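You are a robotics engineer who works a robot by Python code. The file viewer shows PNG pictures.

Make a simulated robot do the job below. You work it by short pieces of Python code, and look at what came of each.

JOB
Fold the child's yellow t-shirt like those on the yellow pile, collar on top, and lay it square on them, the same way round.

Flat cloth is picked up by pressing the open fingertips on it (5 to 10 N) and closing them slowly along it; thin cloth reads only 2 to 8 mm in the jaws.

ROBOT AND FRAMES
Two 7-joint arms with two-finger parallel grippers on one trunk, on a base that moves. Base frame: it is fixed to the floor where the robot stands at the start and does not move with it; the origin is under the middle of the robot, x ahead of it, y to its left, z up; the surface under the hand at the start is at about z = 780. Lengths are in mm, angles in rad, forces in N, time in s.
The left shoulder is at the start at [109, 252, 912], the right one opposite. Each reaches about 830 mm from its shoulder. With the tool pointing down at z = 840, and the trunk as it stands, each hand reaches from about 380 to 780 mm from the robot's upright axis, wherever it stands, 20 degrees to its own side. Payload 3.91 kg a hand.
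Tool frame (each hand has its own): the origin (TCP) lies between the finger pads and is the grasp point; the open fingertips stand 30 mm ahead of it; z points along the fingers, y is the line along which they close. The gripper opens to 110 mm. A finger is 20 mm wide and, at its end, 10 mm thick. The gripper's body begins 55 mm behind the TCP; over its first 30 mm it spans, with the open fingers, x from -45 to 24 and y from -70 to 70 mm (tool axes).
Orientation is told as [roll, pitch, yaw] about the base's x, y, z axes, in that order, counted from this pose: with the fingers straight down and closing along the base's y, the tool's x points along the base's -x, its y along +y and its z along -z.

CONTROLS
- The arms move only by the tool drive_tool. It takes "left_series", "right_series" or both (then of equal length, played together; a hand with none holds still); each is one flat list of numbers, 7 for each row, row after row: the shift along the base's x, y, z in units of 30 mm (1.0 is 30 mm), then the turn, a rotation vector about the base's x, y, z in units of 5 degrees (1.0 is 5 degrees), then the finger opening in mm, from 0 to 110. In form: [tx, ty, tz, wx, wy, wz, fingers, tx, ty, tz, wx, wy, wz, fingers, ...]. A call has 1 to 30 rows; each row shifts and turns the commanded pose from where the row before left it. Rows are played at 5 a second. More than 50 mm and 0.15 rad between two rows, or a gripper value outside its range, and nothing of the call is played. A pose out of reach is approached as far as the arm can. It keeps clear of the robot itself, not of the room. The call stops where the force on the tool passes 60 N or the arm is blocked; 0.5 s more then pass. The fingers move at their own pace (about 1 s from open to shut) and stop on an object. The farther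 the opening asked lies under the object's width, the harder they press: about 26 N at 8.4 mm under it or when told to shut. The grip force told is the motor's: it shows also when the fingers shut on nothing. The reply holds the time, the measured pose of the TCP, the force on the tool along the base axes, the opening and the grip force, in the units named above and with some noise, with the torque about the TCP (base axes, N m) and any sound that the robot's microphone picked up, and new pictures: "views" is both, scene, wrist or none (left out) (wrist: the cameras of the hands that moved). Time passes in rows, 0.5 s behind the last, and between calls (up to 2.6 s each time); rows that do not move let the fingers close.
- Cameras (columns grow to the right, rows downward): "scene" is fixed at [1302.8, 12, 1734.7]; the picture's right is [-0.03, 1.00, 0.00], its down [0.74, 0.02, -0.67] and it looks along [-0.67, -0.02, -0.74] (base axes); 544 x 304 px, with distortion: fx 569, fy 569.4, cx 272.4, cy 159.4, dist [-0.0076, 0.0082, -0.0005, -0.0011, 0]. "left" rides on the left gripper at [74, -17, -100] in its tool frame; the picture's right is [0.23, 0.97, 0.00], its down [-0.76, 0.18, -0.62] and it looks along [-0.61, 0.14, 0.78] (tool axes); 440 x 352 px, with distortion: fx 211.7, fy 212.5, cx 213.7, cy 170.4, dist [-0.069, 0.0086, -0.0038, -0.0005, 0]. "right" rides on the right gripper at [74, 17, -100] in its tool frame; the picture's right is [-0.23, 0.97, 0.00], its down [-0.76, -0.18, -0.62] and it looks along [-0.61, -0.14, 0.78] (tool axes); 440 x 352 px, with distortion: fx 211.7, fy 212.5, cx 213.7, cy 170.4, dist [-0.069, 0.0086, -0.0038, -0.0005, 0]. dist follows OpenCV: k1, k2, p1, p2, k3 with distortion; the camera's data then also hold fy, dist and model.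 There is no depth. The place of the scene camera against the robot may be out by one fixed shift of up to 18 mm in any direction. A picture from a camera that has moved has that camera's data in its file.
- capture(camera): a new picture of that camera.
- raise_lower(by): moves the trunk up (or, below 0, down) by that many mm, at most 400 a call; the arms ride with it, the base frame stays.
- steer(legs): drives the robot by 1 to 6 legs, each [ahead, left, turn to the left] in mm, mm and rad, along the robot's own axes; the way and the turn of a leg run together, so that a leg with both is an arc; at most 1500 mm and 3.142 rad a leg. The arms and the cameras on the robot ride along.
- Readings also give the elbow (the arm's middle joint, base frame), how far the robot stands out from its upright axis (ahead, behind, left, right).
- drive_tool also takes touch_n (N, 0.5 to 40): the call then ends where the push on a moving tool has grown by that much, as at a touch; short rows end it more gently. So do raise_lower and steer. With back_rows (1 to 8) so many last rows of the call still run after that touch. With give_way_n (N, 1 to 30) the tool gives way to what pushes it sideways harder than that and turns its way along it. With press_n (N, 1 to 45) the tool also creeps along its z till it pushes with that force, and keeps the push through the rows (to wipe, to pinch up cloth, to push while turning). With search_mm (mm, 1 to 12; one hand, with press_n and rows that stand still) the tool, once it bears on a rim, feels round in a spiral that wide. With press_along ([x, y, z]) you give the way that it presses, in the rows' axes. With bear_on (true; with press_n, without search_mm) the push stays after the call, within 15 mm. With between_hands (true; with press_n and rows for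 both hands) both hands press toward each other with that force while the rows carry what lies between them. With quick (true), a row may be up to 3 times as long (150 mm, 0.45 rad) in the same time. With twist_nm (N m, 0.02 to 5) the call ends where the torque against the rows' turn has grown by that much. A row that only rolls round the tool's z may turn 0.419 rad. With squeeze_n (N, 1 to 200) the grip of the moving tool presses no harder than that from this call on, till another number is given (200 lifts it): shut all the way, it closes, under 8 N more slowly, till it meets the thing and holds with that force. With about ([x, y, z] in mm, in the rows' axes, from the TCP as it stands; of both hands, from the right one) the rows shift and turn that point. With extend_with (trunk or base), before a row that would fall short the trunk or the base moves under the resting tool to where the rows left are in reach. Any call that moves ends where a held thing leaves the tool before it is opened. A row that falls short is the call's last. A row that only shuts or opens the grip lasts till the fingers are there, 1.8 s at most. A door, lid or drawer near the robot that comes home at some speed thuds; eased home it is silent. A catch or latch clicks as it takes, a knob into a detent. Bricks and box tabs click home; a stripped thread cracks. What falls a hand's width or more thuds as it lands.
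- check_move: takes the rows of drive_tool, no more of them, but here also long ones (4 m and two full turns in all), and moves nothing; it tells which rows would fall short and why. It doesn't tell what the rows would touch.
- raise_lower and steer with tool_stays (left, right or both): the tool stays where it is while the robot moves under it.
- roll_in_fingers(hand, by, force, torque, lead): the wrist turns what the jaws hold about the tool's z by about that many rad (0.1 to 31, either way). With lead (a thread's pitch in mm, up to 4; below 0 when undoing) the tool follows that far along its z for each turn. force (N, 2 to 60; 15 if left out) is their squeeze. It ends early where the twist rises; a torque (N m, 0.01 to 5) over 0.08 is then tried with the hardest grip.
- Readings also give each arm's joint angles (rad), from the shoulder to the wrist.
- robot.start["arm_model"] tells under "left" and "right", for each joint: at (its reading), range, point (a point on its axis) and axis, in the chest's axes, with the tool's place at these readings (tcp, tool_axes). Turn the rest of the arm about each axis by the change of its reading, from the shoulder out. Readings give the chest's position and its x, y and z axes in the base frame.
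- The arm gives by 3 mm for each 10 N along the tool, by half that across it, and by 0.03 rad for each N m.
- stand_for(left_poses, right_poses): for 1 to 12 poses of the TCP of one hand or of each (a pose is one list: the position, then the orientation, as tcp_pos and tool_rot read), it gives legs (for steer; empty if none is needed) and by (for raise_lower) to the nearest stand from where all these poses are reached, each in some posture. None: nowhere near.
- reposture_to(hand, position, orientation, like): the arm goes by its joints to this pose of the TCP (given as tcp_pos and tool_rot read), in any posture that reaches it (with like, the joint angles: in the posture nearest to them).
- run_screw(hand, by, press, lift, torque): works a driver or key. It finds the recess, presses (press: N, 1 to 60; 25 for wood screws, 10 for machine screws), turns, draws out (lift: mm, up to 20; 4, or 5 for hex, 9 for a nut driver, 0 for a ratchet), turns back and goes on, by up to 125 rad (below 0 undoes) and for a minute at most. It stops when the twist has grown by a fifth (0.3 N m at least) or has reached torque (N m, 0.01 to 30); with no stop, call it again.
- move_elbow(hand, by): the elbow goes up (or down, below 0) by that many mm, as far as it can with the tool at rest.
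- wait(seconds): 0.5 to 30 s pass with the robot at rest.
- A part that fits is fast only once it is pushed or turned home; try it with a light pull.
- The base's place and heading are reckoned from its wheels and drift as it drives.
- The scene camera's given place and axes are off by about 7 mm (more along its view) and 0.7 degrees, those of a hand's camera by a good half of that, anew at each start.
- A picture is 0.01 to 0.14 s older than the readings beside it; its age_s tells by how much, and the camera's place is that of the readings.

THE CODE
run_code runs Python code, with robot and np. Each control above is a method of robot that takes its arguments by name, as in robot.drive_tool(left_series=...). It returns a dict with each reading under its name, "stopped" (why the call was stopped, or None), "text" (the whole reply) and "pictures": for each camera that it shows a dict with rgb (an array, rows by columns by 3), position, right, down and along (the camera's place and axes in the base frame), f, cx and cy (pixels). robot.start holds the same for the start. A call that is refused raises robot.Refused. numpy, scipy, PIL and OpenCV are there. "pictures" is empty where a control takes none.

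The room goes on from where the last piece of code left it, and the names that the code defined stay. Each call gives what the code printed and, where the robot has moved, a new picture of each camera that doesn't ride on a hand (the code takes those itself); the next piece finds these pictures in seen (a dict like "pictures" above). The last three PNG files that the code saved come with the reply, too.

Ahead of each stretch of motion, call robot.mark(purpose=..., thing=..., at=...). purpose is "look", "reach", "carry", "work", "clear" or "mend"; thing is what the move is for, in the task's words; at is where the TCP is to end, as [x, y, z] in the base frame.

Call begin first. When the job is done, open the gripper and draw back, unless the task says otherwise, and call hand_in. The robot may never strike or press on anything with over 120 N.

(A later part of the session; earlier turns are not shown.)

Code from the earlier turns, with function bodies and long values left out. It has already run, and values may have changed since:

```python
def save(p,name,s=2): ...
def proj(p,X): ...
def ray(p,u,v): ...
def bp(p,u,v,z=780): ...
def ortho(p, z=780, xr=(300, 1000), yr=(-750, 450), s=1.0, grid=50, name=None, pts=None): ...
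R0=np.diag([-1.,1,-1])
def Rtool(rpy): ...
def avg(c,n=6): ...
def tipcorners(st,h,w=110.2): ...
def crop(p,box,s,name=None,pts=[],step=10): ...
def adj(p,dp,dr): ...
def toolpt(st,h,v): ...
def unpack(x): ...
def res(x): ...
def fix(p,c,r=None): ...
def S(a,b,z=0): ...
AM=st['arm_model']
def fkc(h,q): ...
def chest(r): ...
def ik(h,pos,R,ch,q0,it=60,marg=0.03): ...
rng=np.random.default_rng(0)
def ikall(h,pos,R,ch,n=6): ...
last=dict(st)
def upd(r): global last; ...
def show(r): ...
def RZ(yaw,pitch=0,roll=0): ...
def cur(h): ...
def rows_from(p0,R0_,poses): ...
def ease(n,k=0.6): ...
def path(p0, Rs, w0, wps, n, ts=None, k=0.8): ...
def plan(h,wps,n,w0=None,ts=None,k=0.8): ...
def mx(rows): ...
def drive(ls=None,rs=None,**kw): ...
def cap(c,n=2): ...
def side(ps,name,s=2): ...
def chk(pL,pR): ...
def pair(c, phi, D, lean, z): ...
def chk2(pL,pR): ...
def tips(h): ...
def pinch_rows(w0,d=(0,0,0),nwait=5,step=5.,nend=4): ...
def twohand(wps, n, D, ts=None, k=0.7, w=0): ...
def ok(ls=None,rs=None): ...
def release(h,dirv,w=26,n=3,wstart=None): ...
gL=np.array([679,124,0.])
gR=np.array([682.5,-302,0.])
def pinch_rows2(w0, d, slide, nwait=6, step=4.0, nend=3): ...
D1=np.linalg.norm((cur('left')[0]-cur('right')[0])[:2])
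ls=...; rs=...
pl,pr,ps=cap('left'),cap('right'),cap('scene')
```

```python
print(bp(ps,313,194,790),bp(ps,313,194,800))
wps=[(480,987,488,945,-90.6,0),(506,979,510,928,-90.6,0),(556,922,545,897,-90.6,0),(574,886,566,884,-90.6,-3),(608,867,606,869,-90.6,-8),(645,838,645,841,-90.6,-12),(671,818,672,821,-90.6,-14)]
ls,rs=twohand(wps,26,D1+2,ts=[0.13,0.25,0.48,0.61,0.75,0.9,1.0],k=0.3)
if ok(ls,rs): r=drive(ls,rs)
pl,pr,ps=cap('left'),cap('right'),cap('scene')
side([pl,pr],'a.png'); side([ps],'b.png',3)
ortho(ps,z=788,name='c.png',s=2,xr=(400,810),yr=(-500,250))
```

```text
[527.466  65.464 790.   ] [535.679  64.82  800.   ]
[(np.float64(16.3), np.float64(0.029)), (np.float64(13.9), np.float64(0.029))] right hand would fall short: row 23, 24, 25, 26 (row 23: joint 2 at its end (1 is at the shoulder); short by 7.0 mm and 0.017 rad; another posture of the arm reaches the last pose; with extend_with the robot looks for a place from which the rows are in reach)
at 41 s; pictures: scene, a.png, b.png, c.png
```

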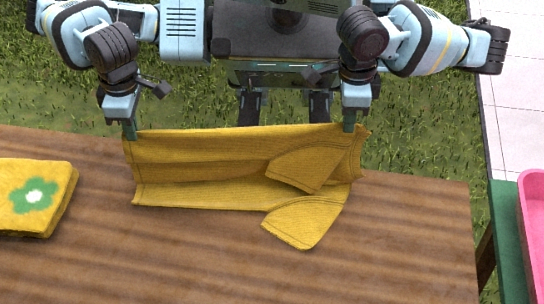

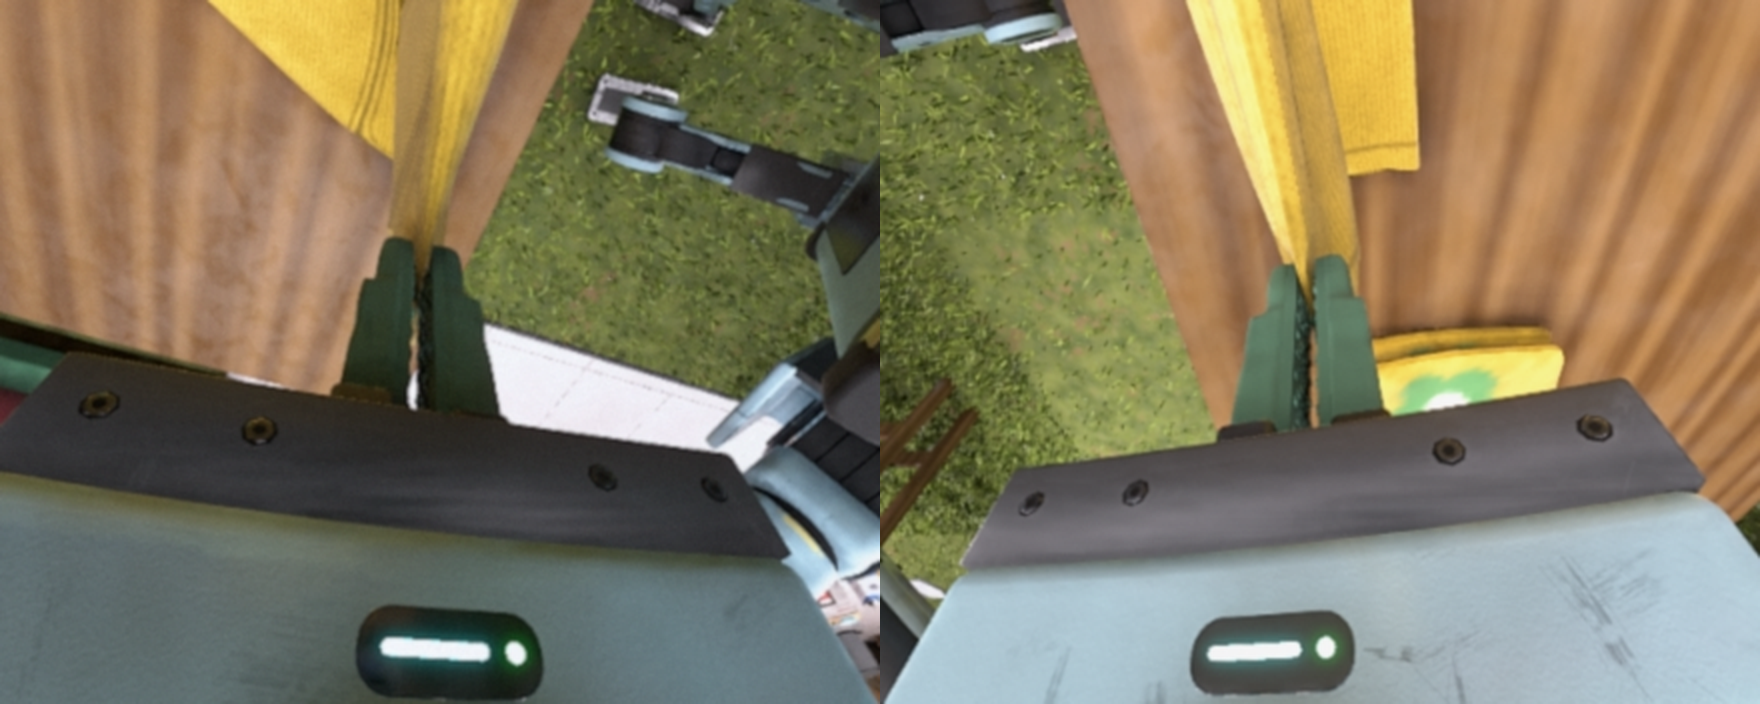

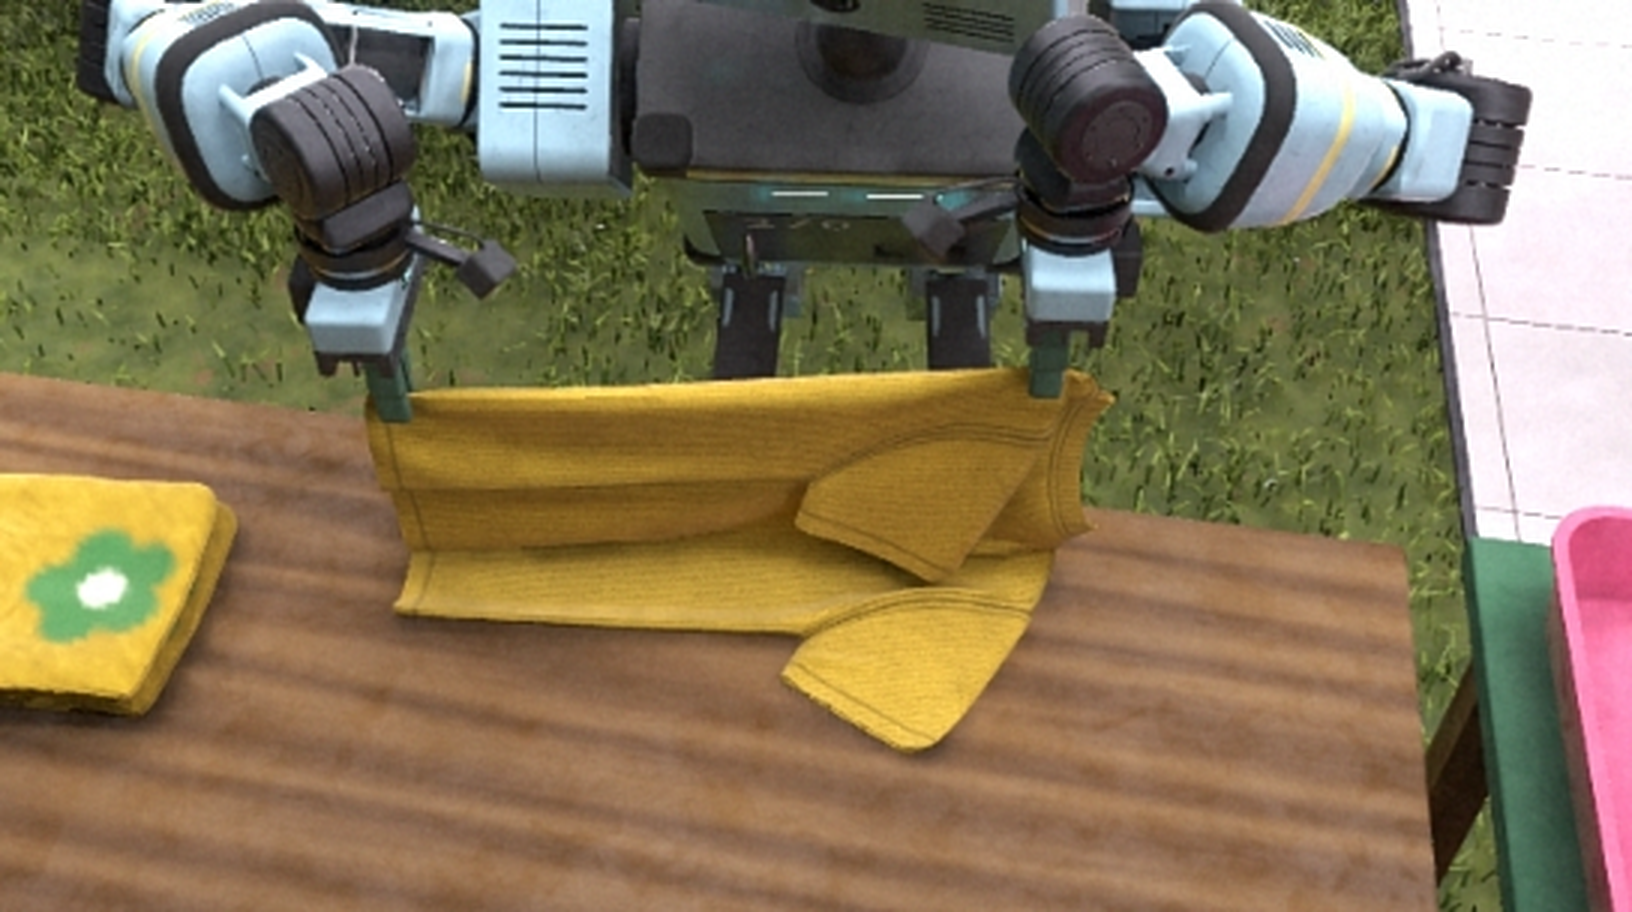

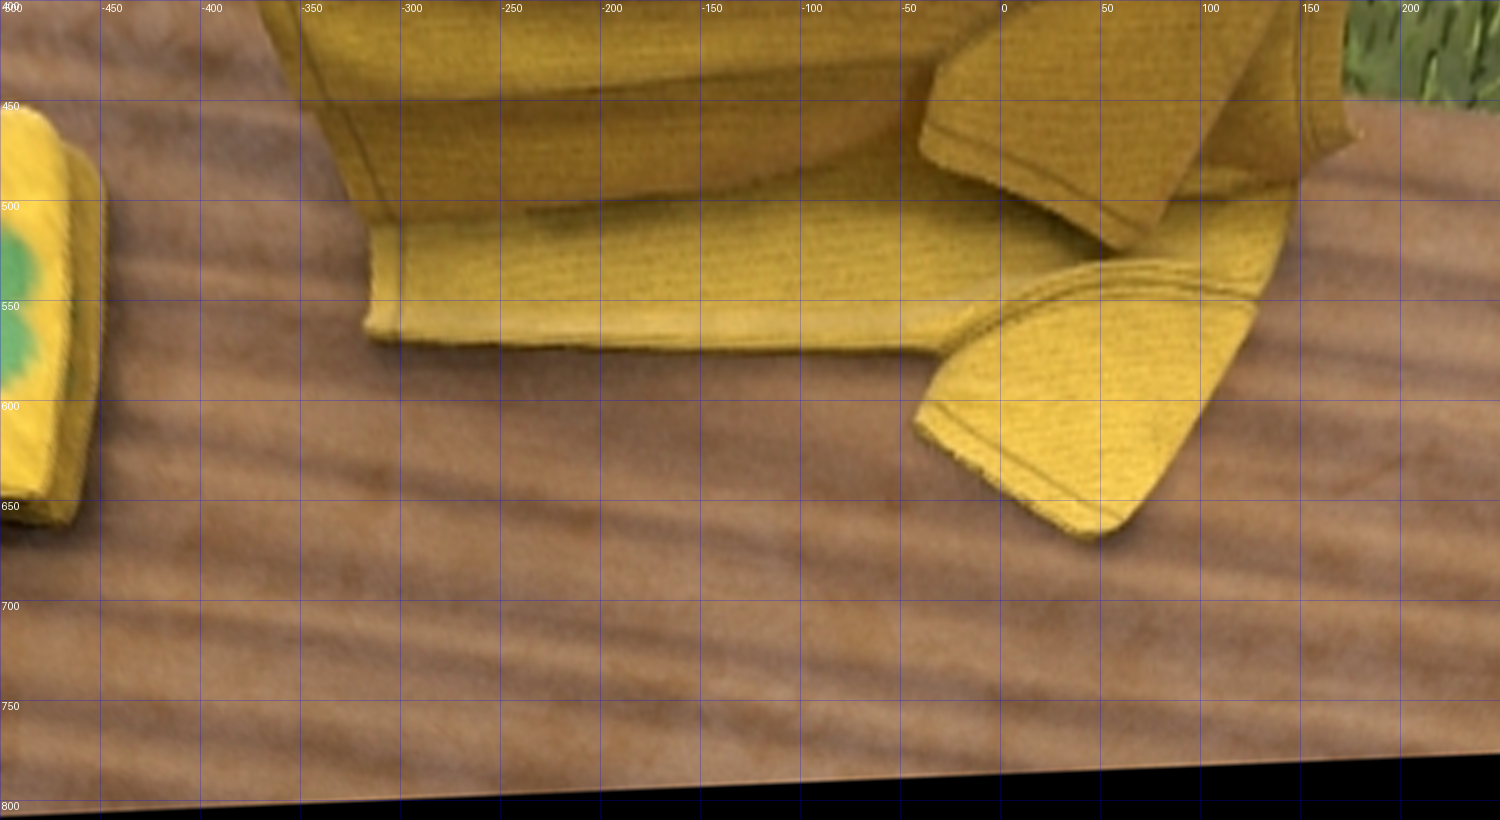

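```python
wps=[(480,987,488,945,-90.6,0),(506,979,510,928,-90.6,0),(556,922,545,897,-90.6,0),(573,886,565,884,-90.6,0),(604,868,602,870,-90.6,0),(639,838,639,841,-90.6,0),(664,818,665,821,-90.6,0)]
ls,rs=twohand(wps,26,D1+2,ts=[0.13,0.25,0.48,0.61,0.75,0.9,1.0],k=0.3)
if ok(ls,rs): r=drive(ls,rs)
pl,pr,ps=cap('left'),cap('right'),cap('scene')
side([pl,pr],'a.png'); side([ps],'b.png',3)
ortho(ps,z=788,name='c.png',s=2,xr=(400,810),yr=(-500,250))
```

```text
[(np.float64(16.3), np.float64(0.013)), (np.float64(12.8), np.float64(0.014))] every row is in reach
t 46.7 stopped None
left [664.0, 122.2, 818.0] [ 0.1  0.3 90.3] F [-0.2, -0.2, 0.3] w 4.1 25.8 q [2.464, 0.297, -1.602, 1.091, -1.419, 1.672, -0.766]
right [665.2, -303.4, 820.8] [  0.    0.1 -89.8] F [-0.5, 0.0, 0.8] w 4.8 8.3 q [-0.48, 2.525, 1.171, 1.168, -1.218, 1.541, -1.091]
at 47 s; pictures: scene, a.png, b.png, c.png
```

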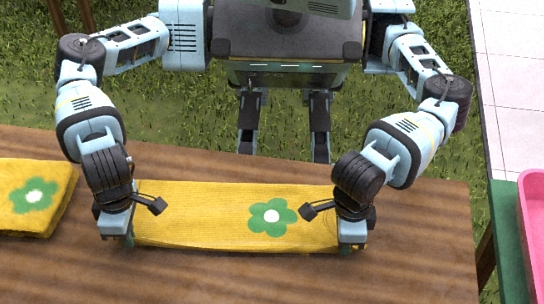

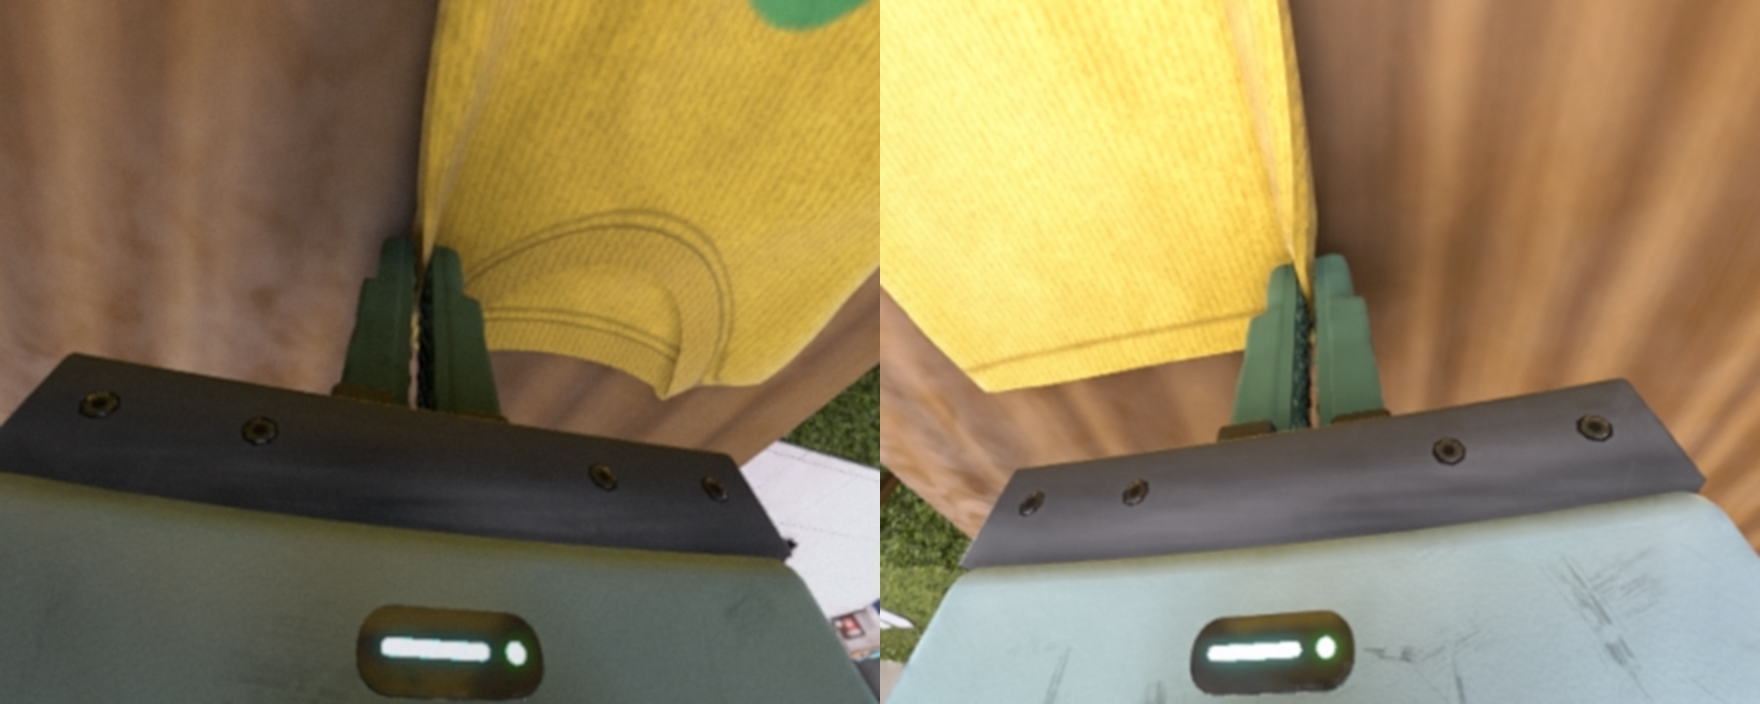

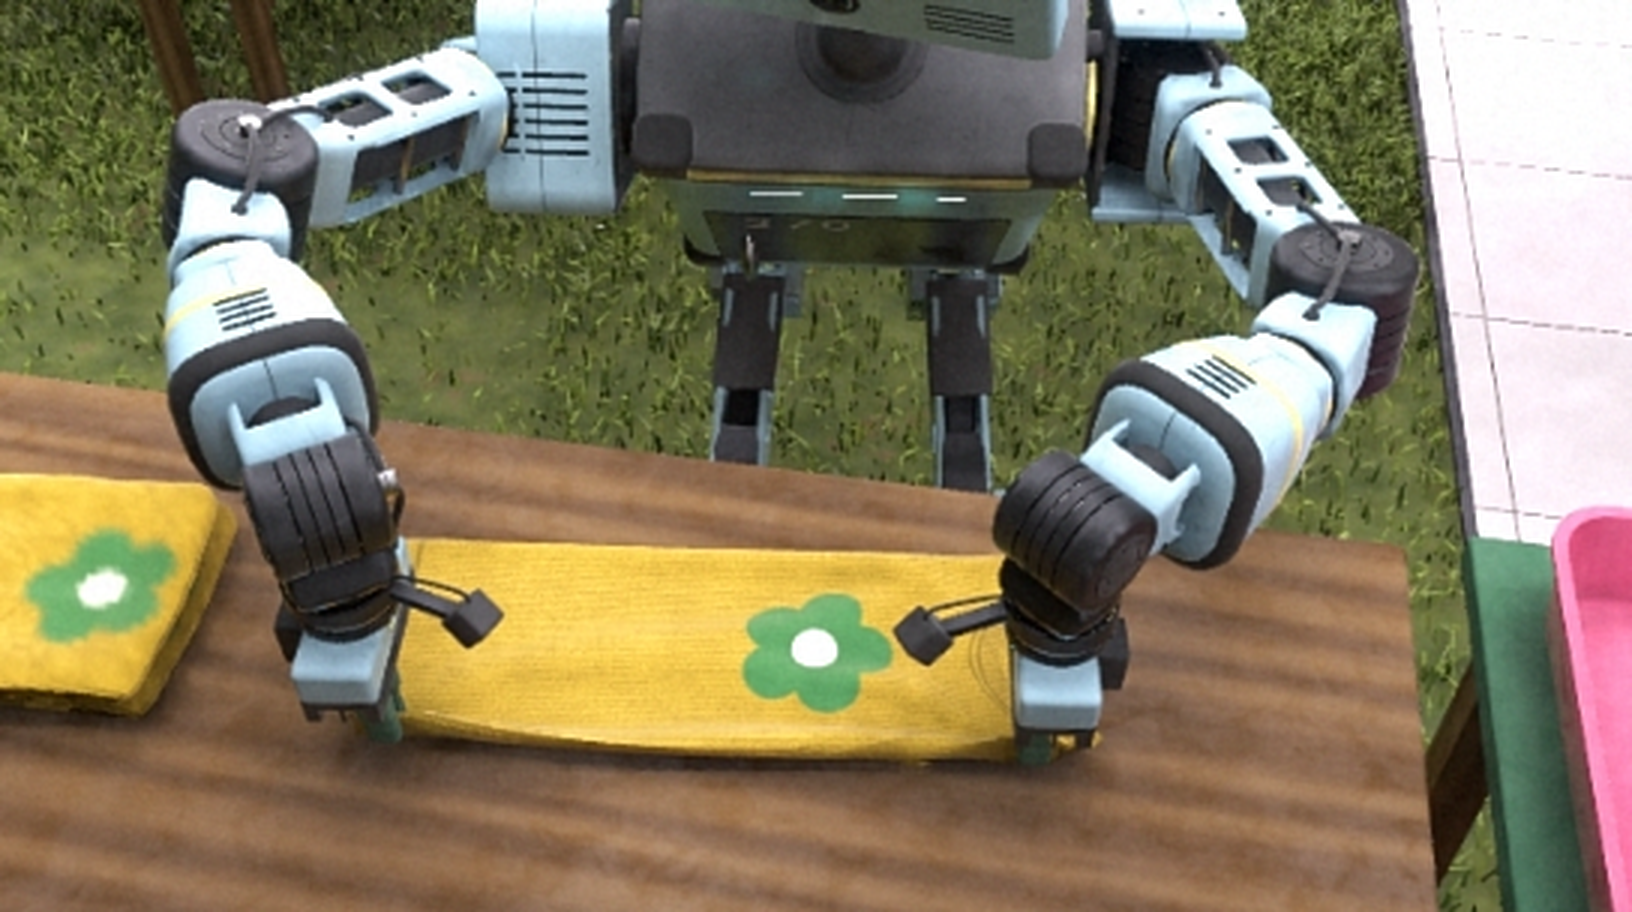

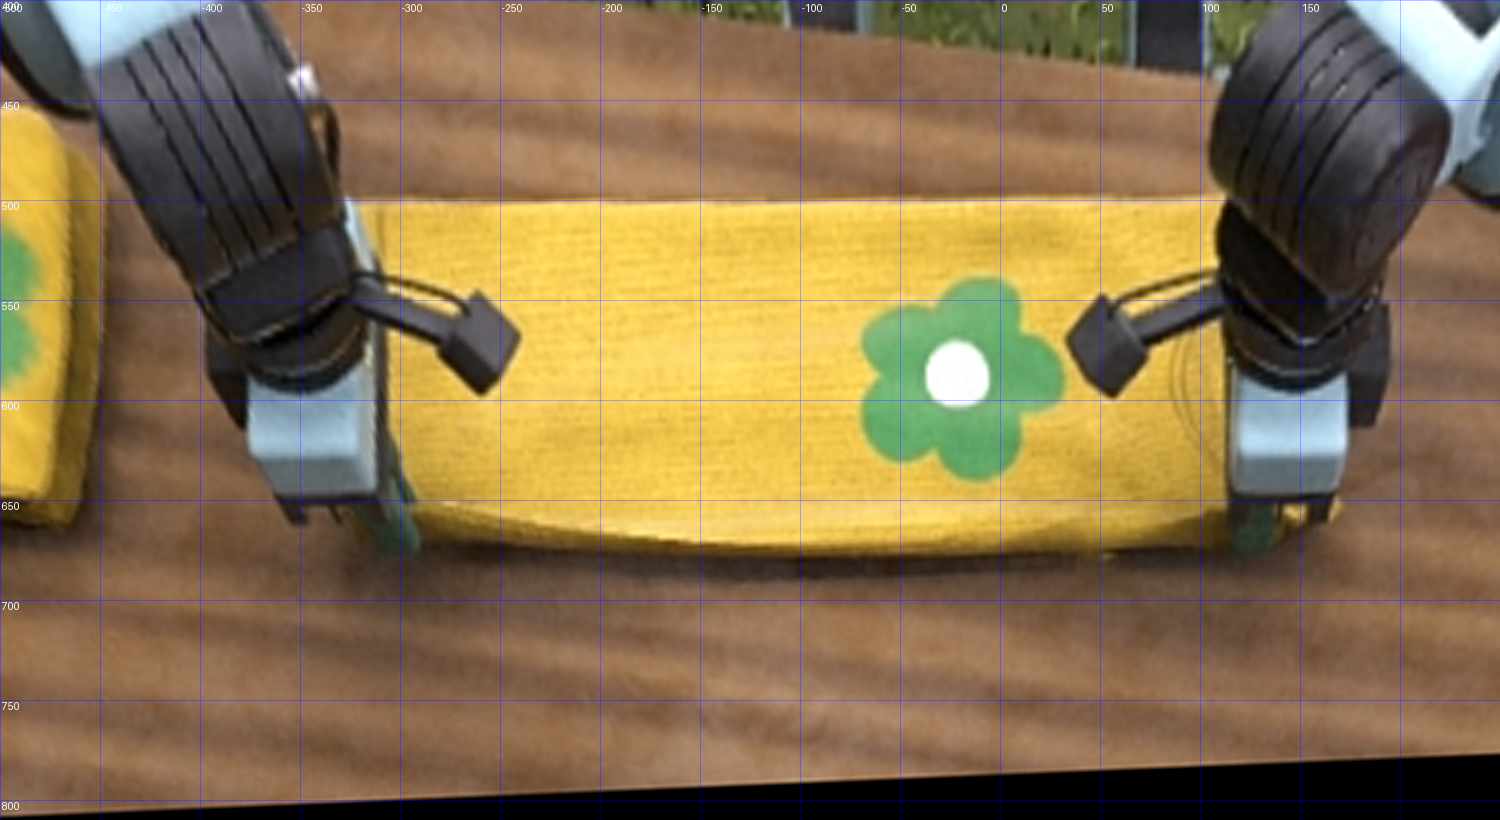

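```python
ser={}
for h,yw,dy in(('left',90,0),('right',-90,0)):
    rel=release(h,(12,0,2),w=36,n=4); p,R,w=rel[-1]
    up=path(p,R,w,[(p+[1,0,22],RZ(yw),40),(p+[-14,dy,60],RZ(yw),47)],5,k=0.3)
    ser[h]=rows_from(*cur(h),rel+up)
robot.mark(purpose='clear',thing="far fold of the yellow t-shirt",at=[662.,122.,880.])
if ok(ser['left'],ser['right']): r=drive(ser['left'],ser['right'])
pl,pr,ps=cap('left'),cap('right'),cap('scene',4)
side([pl,pr],'a.png'); side([ps],'b.png',3)
ortho(ps,z=788,name='c.png',s=2,xr=(400,810),yr=(-500,250))
```

```text
[(np.float64(14.2), np.float64(0.005)), (np.float64(14.2), np.float64(0.003))] every row is in reach
t 49.1 stopped None
left [661.7, 122.6, 879.1] [-0.4  0.  89.9] F [0.0, 0.1, 0.5] w 46.9 0.0 q [2.557, 0.267, -1.569, 1.019, -1.384, 1.77, -0.801]
right [663.4, -303.4, 882.4] [  0.1   0.2 -90.1] F [0.0, -0.2, -0.4] w 45.6 0.1 q [-0.51, 2.536, 1.431, 1.086, -1.34, 1.759, -1.089]
at 49 s; pictures: scene, a.png, b.png, c.png
```

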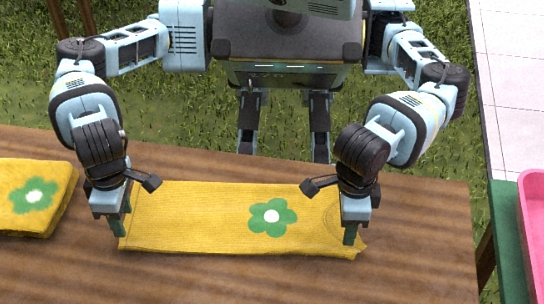

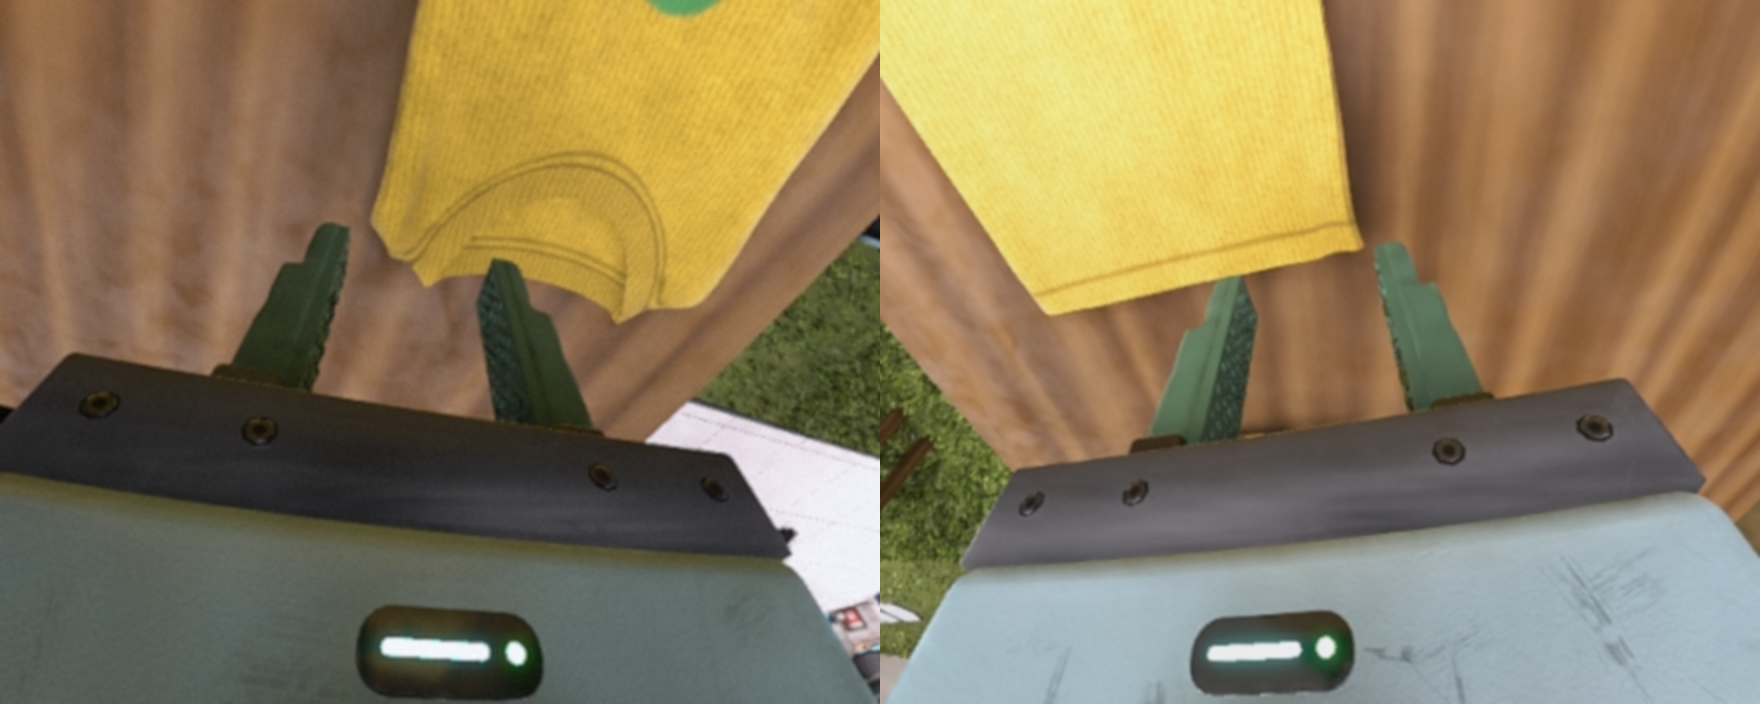

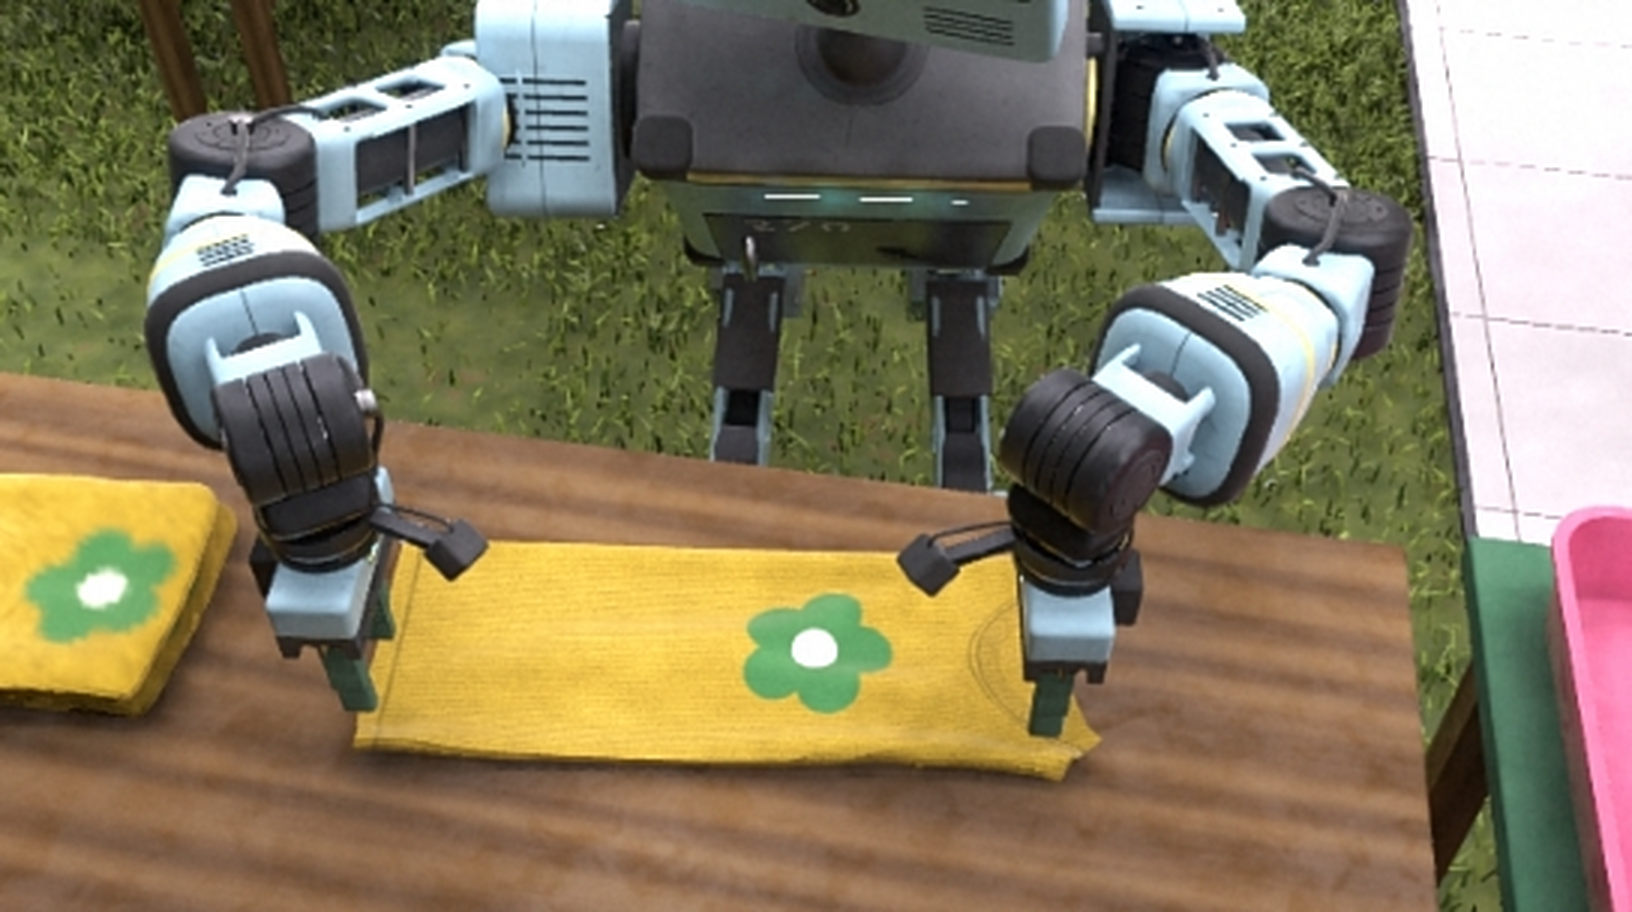

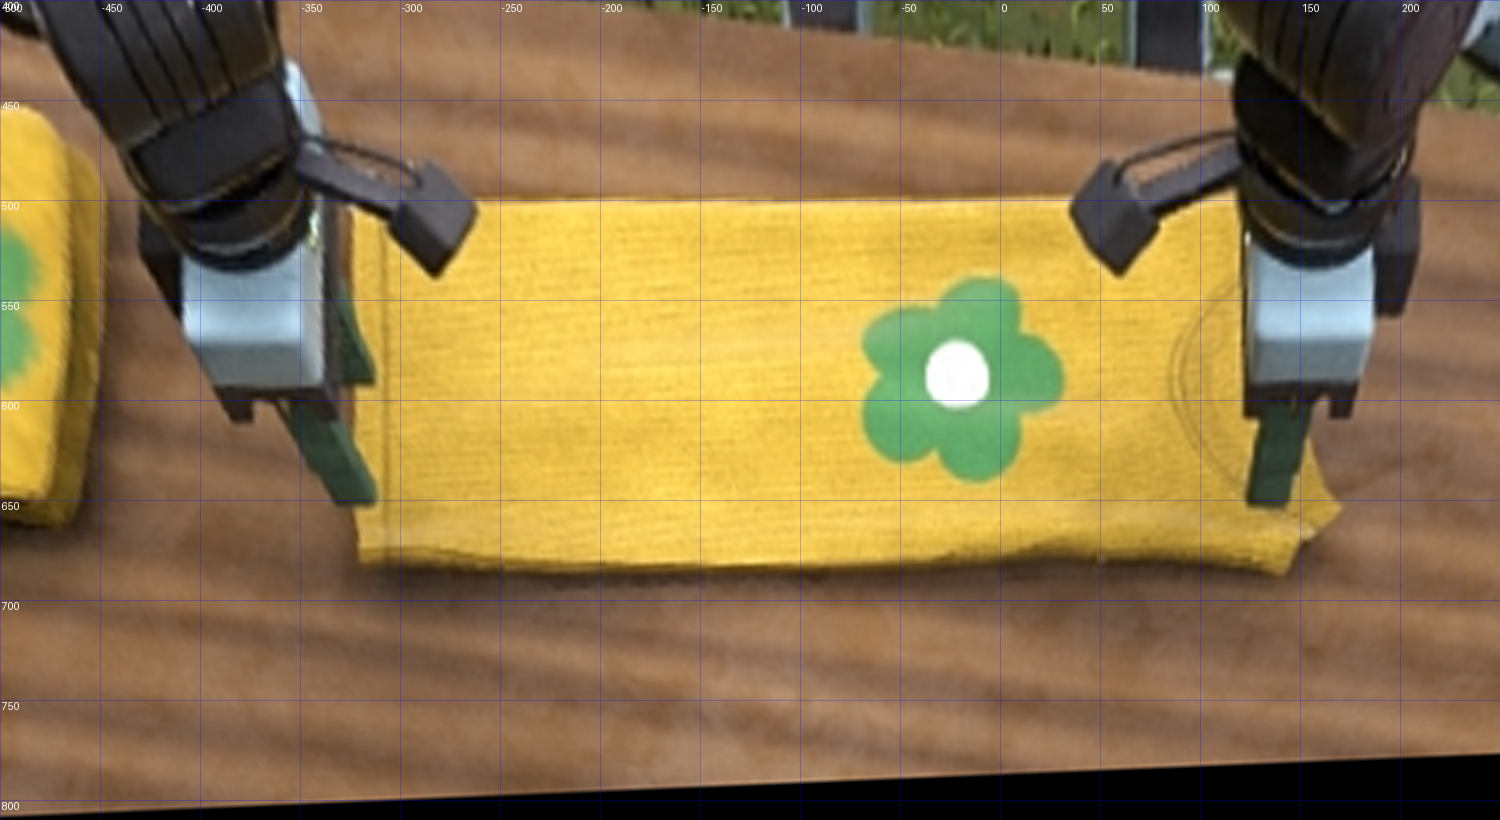

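```python
def pz(p): return [float(v) for v in p[0]]+[float(v) for v in p[1].as_euler('xyz')]
for lean in(0,12):
  for p0 in (0,20):
    c=(592,-86)
    seq=[pair(c,p0,150,lean,815)]+[pair(c,p,150,lean,1100) for p in np.linspace(p0,180-p0,5)]+[pair(c,180-p0,150,lean,850)]
    print(lean,p0,robot.stand_for(left_poses=[pz(s[0]) for s in seq],right_poses=[pz(s[1]) for s in seq])['text'].replace('\n',' '))
# does the check see the other hand?
print(chk2([([500,-200,900],RZ(90),47)],[([500,-210,900],RZ(-90),47)]))
print(chk2([([500,-130,900],RZ(90),47)],[([500,-280,900],RZ(-90),47)]))
print(chk2([([500,-60,900],RZ(90),47)],[([500,-280,900],RZ(-90),47)]))
print(robot.check_move(left_series=rows_from(*cur('left'),[([500,-200,900],RZ(90),47)]))['text'])
```

```text
0 0 legs: [[225.0, -75.0, 0.0]] by: 200.0
0 20 legs: [[225.0, 0.0, 0.0]] by: 200.0
12 0 legs: [[225.0, -75.0, 0.0]] by: 200.0
12 20 legs: [[225.0, -75.0, 0.0]] by: 200.0
left hand would fall short: row 1 (row 1: the arm would meet the robot's body; short by 104.0 mm and 0.0 rad; no clear postur
every row is in reach
every row is in reach
left hand would fall short: row 1 (row 1: the arm would meet the robot's body; short by 104.0 mm and 0.0 rad; no clear posture reaches the last pose from here; it does with the base 0.0 mm ahead and -100.0 to the left; it does with the tool turned by [-0.367, -0.367, 0.0] rad about the base axes; with extend_with the robot looks for a place from which the rows are in reach)
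at 49 s; pictures: scene
```

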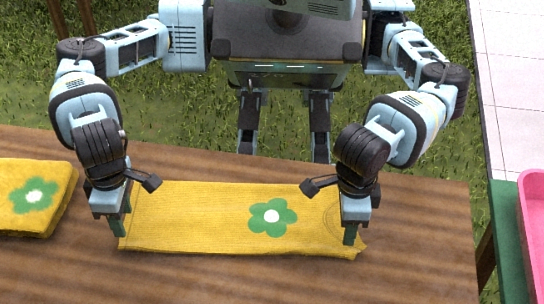

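```python
def sf(seq):
    r=robot.stand_for(left_poses=[pz(s[0]) for s in seq],right_poses=[pz(s[1]) for s in seq]); return r['text'].replace('\n',' ')
def pair2(c,phi,D,lean,z,fw=0):
    a,b=pair(c,phi,D,lean,z); F=RZ(0,-fw)
    return (a[0],F*a[1],0),(b[0],F*b[1],0)
c=(592,-86)
print('pick only',sf([pair2(c,0,150,12,815)]))
for z in(950,1000,1060,1100):
  for fw in(0,12,25):
    print(z,fw,sf([pair2(c,0,150,12,815)]+[pair2(c,p,150,12,z,fw) for p in np.linspace(0,180,5)]+[pair2(c,180,150,12,850)]))
for z in(700,811,1000,1200,1400):
    print('single',z,robot.stand_for(left_poses=[[1000,252,z,0,0,1.57]])['text'].replace('\n',' '))
```

```text
pick only legs: [[150.0, -150.0, 0.0]] by: 0.0
950 0 legs: [[225.0, -75.0, 0.0]] by: 200.0
950 12 legs: [[150.0, -75.0, 0.0]] by: 100.0
950 25 legs: [[150.0, 0.0, 0.0], [0.0, 0.0, -0.262]] by: 100.0
1000 0 legs: [[225.0, -75.0, 0.0]] by: 200.0
1000 12 legs: [[150.0, -75.0, 0.0]] by: 100.0
1000 25 legs: [[150.0, 0.0, 0.0], [0.0, 0.0, -0.262]] by: 100.0
1060 0 legs: [[225.0, -75.0, 0.0]] by: 200.0
1060 12 legs: [[225.0, 0.0, 0.0], [0.0, 0.0, -0.262]] by: 200.0
1060 25 legs: [[150.0, -75.0, 0.0]] by: 200.0
1100 0 legs: [[225.0, -75.0, 0.0]] by: 200.0
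1100 12 legs: [[225.0, 75.0, 0.0], [0.0, 0.0, -0.262]] by: 200.0
1100 25 legs: [[150.0, -75.0, 0.0]] by: 200.0
single 700 legs: [[300.0, 75.0, 0.0], [0.0, 0.0, -0.524]] by: 100.0
single 811 legs: [[300.0, 75.0, 0.0], [0.0, 0.0, -0.524]] by: 100.0
single 1000 legs: [[375.0, 0.0, 0.0], [0.0, 0.0, -0.262]] by: 200.0
single 1200 legs: [[300.0, 75.0, 0.0], [0.0, 0.0, -1.047]] by: 300.0
single 1400 legs: [[300.0, 75.0, 0.0], [0.0, 0.0, -1.047]] by: 300.0
at 49 s; pictures: scene
```

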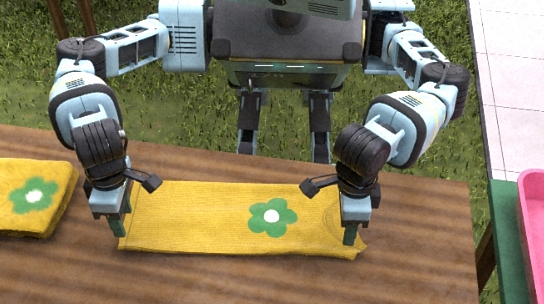

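```python
robot.mark(purpose='reach',thing="middle of the folded strip of the yellow t-shirt",at=[668.,-86.,815.])
r=upd(robot.raise_lower(by=200)); print(r['text'])
pl,pr,ps=cap('left'),cap('right'),cap('scene',2)
side([pl,pr],'a.png'); side([ps],'b.png',3)
```

```text
t: 52.1
left_tcp_pos: [661.9, 122.8, 1078.2]
left_tool_rot: [-0.005, 0.0, 1.569]
left_ft_force: [0.1, 0.5, 0.3]
left_moment: [-0.05, 0.0, 0.03]
left_gripper_width: 46.9
left_gripper_force: 0.1
left_joint angles: [2.325, 0.099, -1.506, 0.644, -1.497, 1.815, -1.012]
left_elbow: [393.1, 256.1, 1191.0]
right_tcp_pos: [630.0, -304.3, 1172.6]
right_tool_rot: [0.166, 0.001, -1.572]
right_ft_force: [-0.3, -0.2, 0.4]
right_moment: [0.0, -0.03, 0.0]
right_gripper_width: 45.6
right_gripper_force: 0.0
right_joint angles: [-0.593, 2.566, 1.52, 1.018, -1.412, 1.801, -1.117]
right_elbow: [334.0, -408.0, 1240.2]
trunk travel left (down, up): [-374.0, 140.0]
robot x, y, heading: [1.1, 1.1, -0.001]
stands out: [720.0, 300.0, 320.0, 470.0]
chest position: [52.3, 0.0, 1117.4]
chest axes: [[0.8729, 0.0, -0.4879], [0.0, 1.0, 0.0], [0.4879, 0.0, 0.8729]]
the right hand was carried 33.0 mm aside
at 52 s; pictures: scene, a.png, b.png
```

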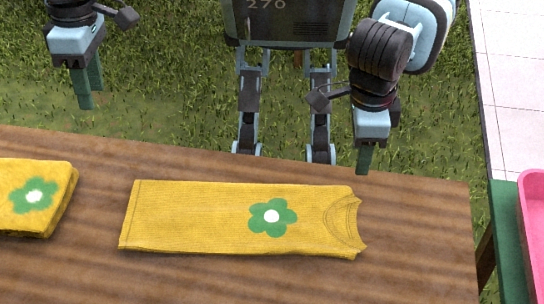

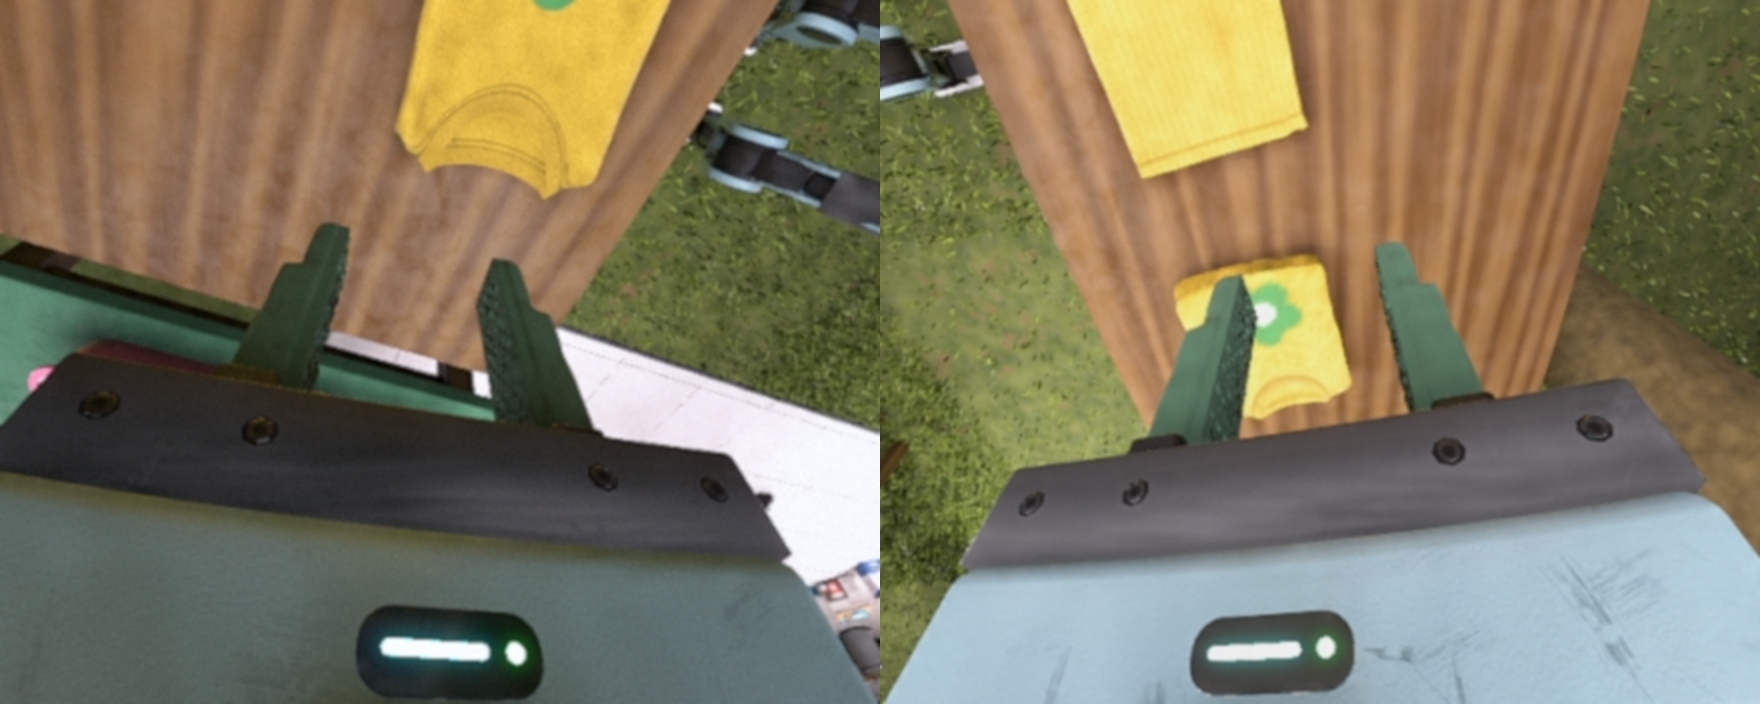

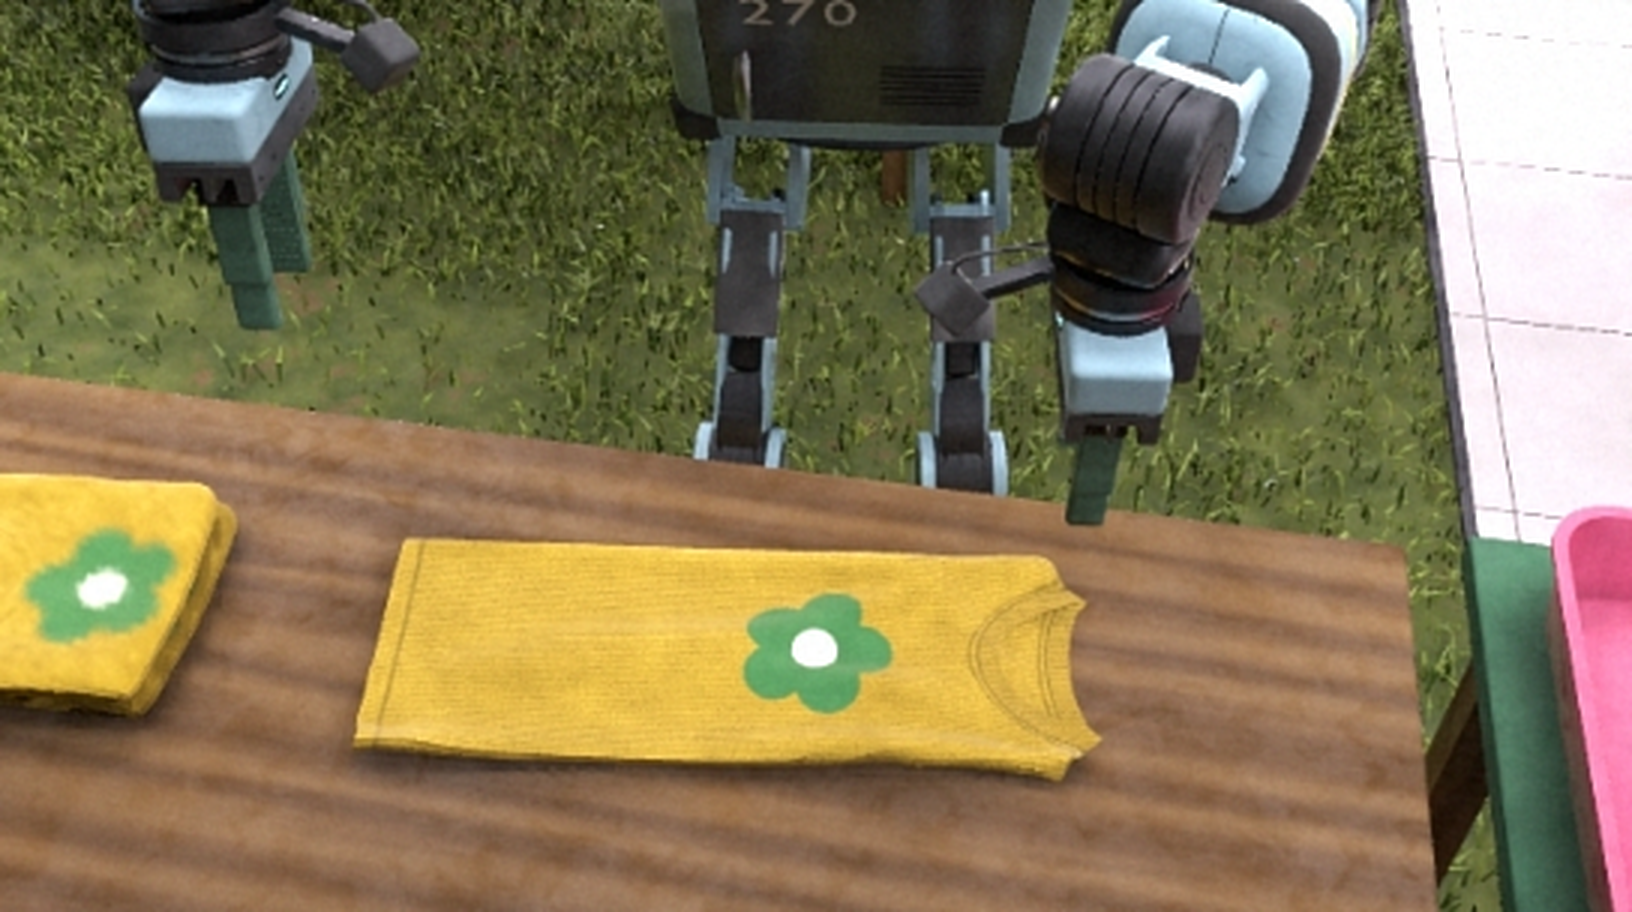

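```python
pr=cap('right',6); ps=cap('scene',6); prPile=pr; psStrip=ps
I1=ortho(pr,z=816,name='a.png',s=3,xr=(430,720),yr=(-750,-250),grid=25)
ortho(ps,z=788,name='b.png',s=2.5,xr=(450,750),yr=(-380,220),grid=25)
ch=chest(last); print(ch, last['robot x, y, heading'])
def chest_at(bx,by,hd):
    Rz=RZ(hd).as_matrix(); return (np.array([bx,by,0])+Rz@(ch[0]-np.array([1.1,1.1,0])),Rz@ch[1])
def track(h,poses,chs,q0):
    qs=[];es=[];q=np.array(q0,float)
    for (p,R,w),c_ in zip(poses,chs):
        q,e=ik(h,np.array(p),R.as_matrix()@R0,c_,q,it=80,marg=0.05); qs.append(q); es.append(e)
    return np.array(qs),np.array(es)
def segd(a,b,c,d,n=12):
    t=np.linspace(0,1,n)[:,None]; P_=a+t*(b-a); Q=c+t*(d-c); return np.linalg.norm(P_[:,None]-Q[None],axis=2).min()
def caps(h,q,c_):
    p,R,ax,pts=fkc(h,q); W=lambda v:c_[0]+c_[1]@v
    T=lambda v:W(p+R@np.array(v,float)); s=-17 if h=='left' else 17
    el,wr=W(pts[3]),W(pts[5]); u=(wr-el)/np.linalg.norm(wr-el)
    return dict(fore=(el,wr-u*110,62),fore2=(wr-u*110,wr,40),wrist=(wr,T((0,0,-110)),45),body=(T((-8,-45,-75)),T((-8,45,-75)),38),cam=(T((74,s,-100)),T((85,s,-115)),24),stalk=(T((30,s,-125)),T((74,s,-110)),14))
def clear(qL,qR,c_):
    a=caps('left',qL,c_); b=caps('right',qR,c_)
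    return min((segd(a[i][0],a[i][1],b[j][0],b[j][1])-a[i][2]-b[j][2],i,j) for i in a for j in b)
qL0=[2.0,0.3,-1.5,1.5,-1.4,1.5,-2.0]; qR0=[2.0,0.3,1.5,1.5,1.4,1.5,0.0]
# find the right arm's mirror of the left posture
lo,hi=np.array(AM['right']['range']).T
sol=[]
for k in range(30):
    q,e=ik('right',np.array([661.9,-122.8,1078.2]),RZ(-90).as_matrix()@R0,ch,rng.uniform(lo,hi))
    if e<2e-3: sol.append(q)
print(np.array(sol))
```

```text
(array([  52.3,    0. , 1117.4]), array([[ 0.873,  0.   ,  0.488],
       [ 0.   ,  1.   ,  0.   ],
       [-0.488,  0.   ,  0.873]])) [1.1, 1.1, -0.001]
[[ 2.233  0.076 -1.195  0.636 -1.797  1.921 -1.023]
 [ 2.204  0.062 -1.091  0.635 -1.902  1.954 -1.034]
 [ 2.248  0.081 -1.249  0.635 -1.744  1.903 -1.019]
 [ 2.248  0.081 -1.248  0.634 -1.745  1.904 -1.02 ]
 [ 2.531  0.035 -2.215  0.636 -0.817  1.607 -1.109]
 [ 2.456  0.077 -1.938  0.636 -1.084  1.682 -1.055]
 [ 2.544  0.023 -2.274  0.631  2.382 -1.594  2.017]
 [ 2.554  0.014 -2.315  0.632 -0.72   1.585 -1.134]
 [ 2.317  0.095 -1.476  0.634 -1.523  1.829 -1.015]
 [ 2.325  0.095 -1.506  0.631  1.646 -1.819  2.124]
 [ 2.223  0.07  -1.16   0.631  1.308 -1.932  2.113]
 [ 2.234  0.076 -1.199  0.634 -1.794  1.92  -1.024]
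 [ 2.269  0.087 -1.318  0.635 -1.676  1.881 -1.016]]
at 52 s; pictures: a.png, b.png
```

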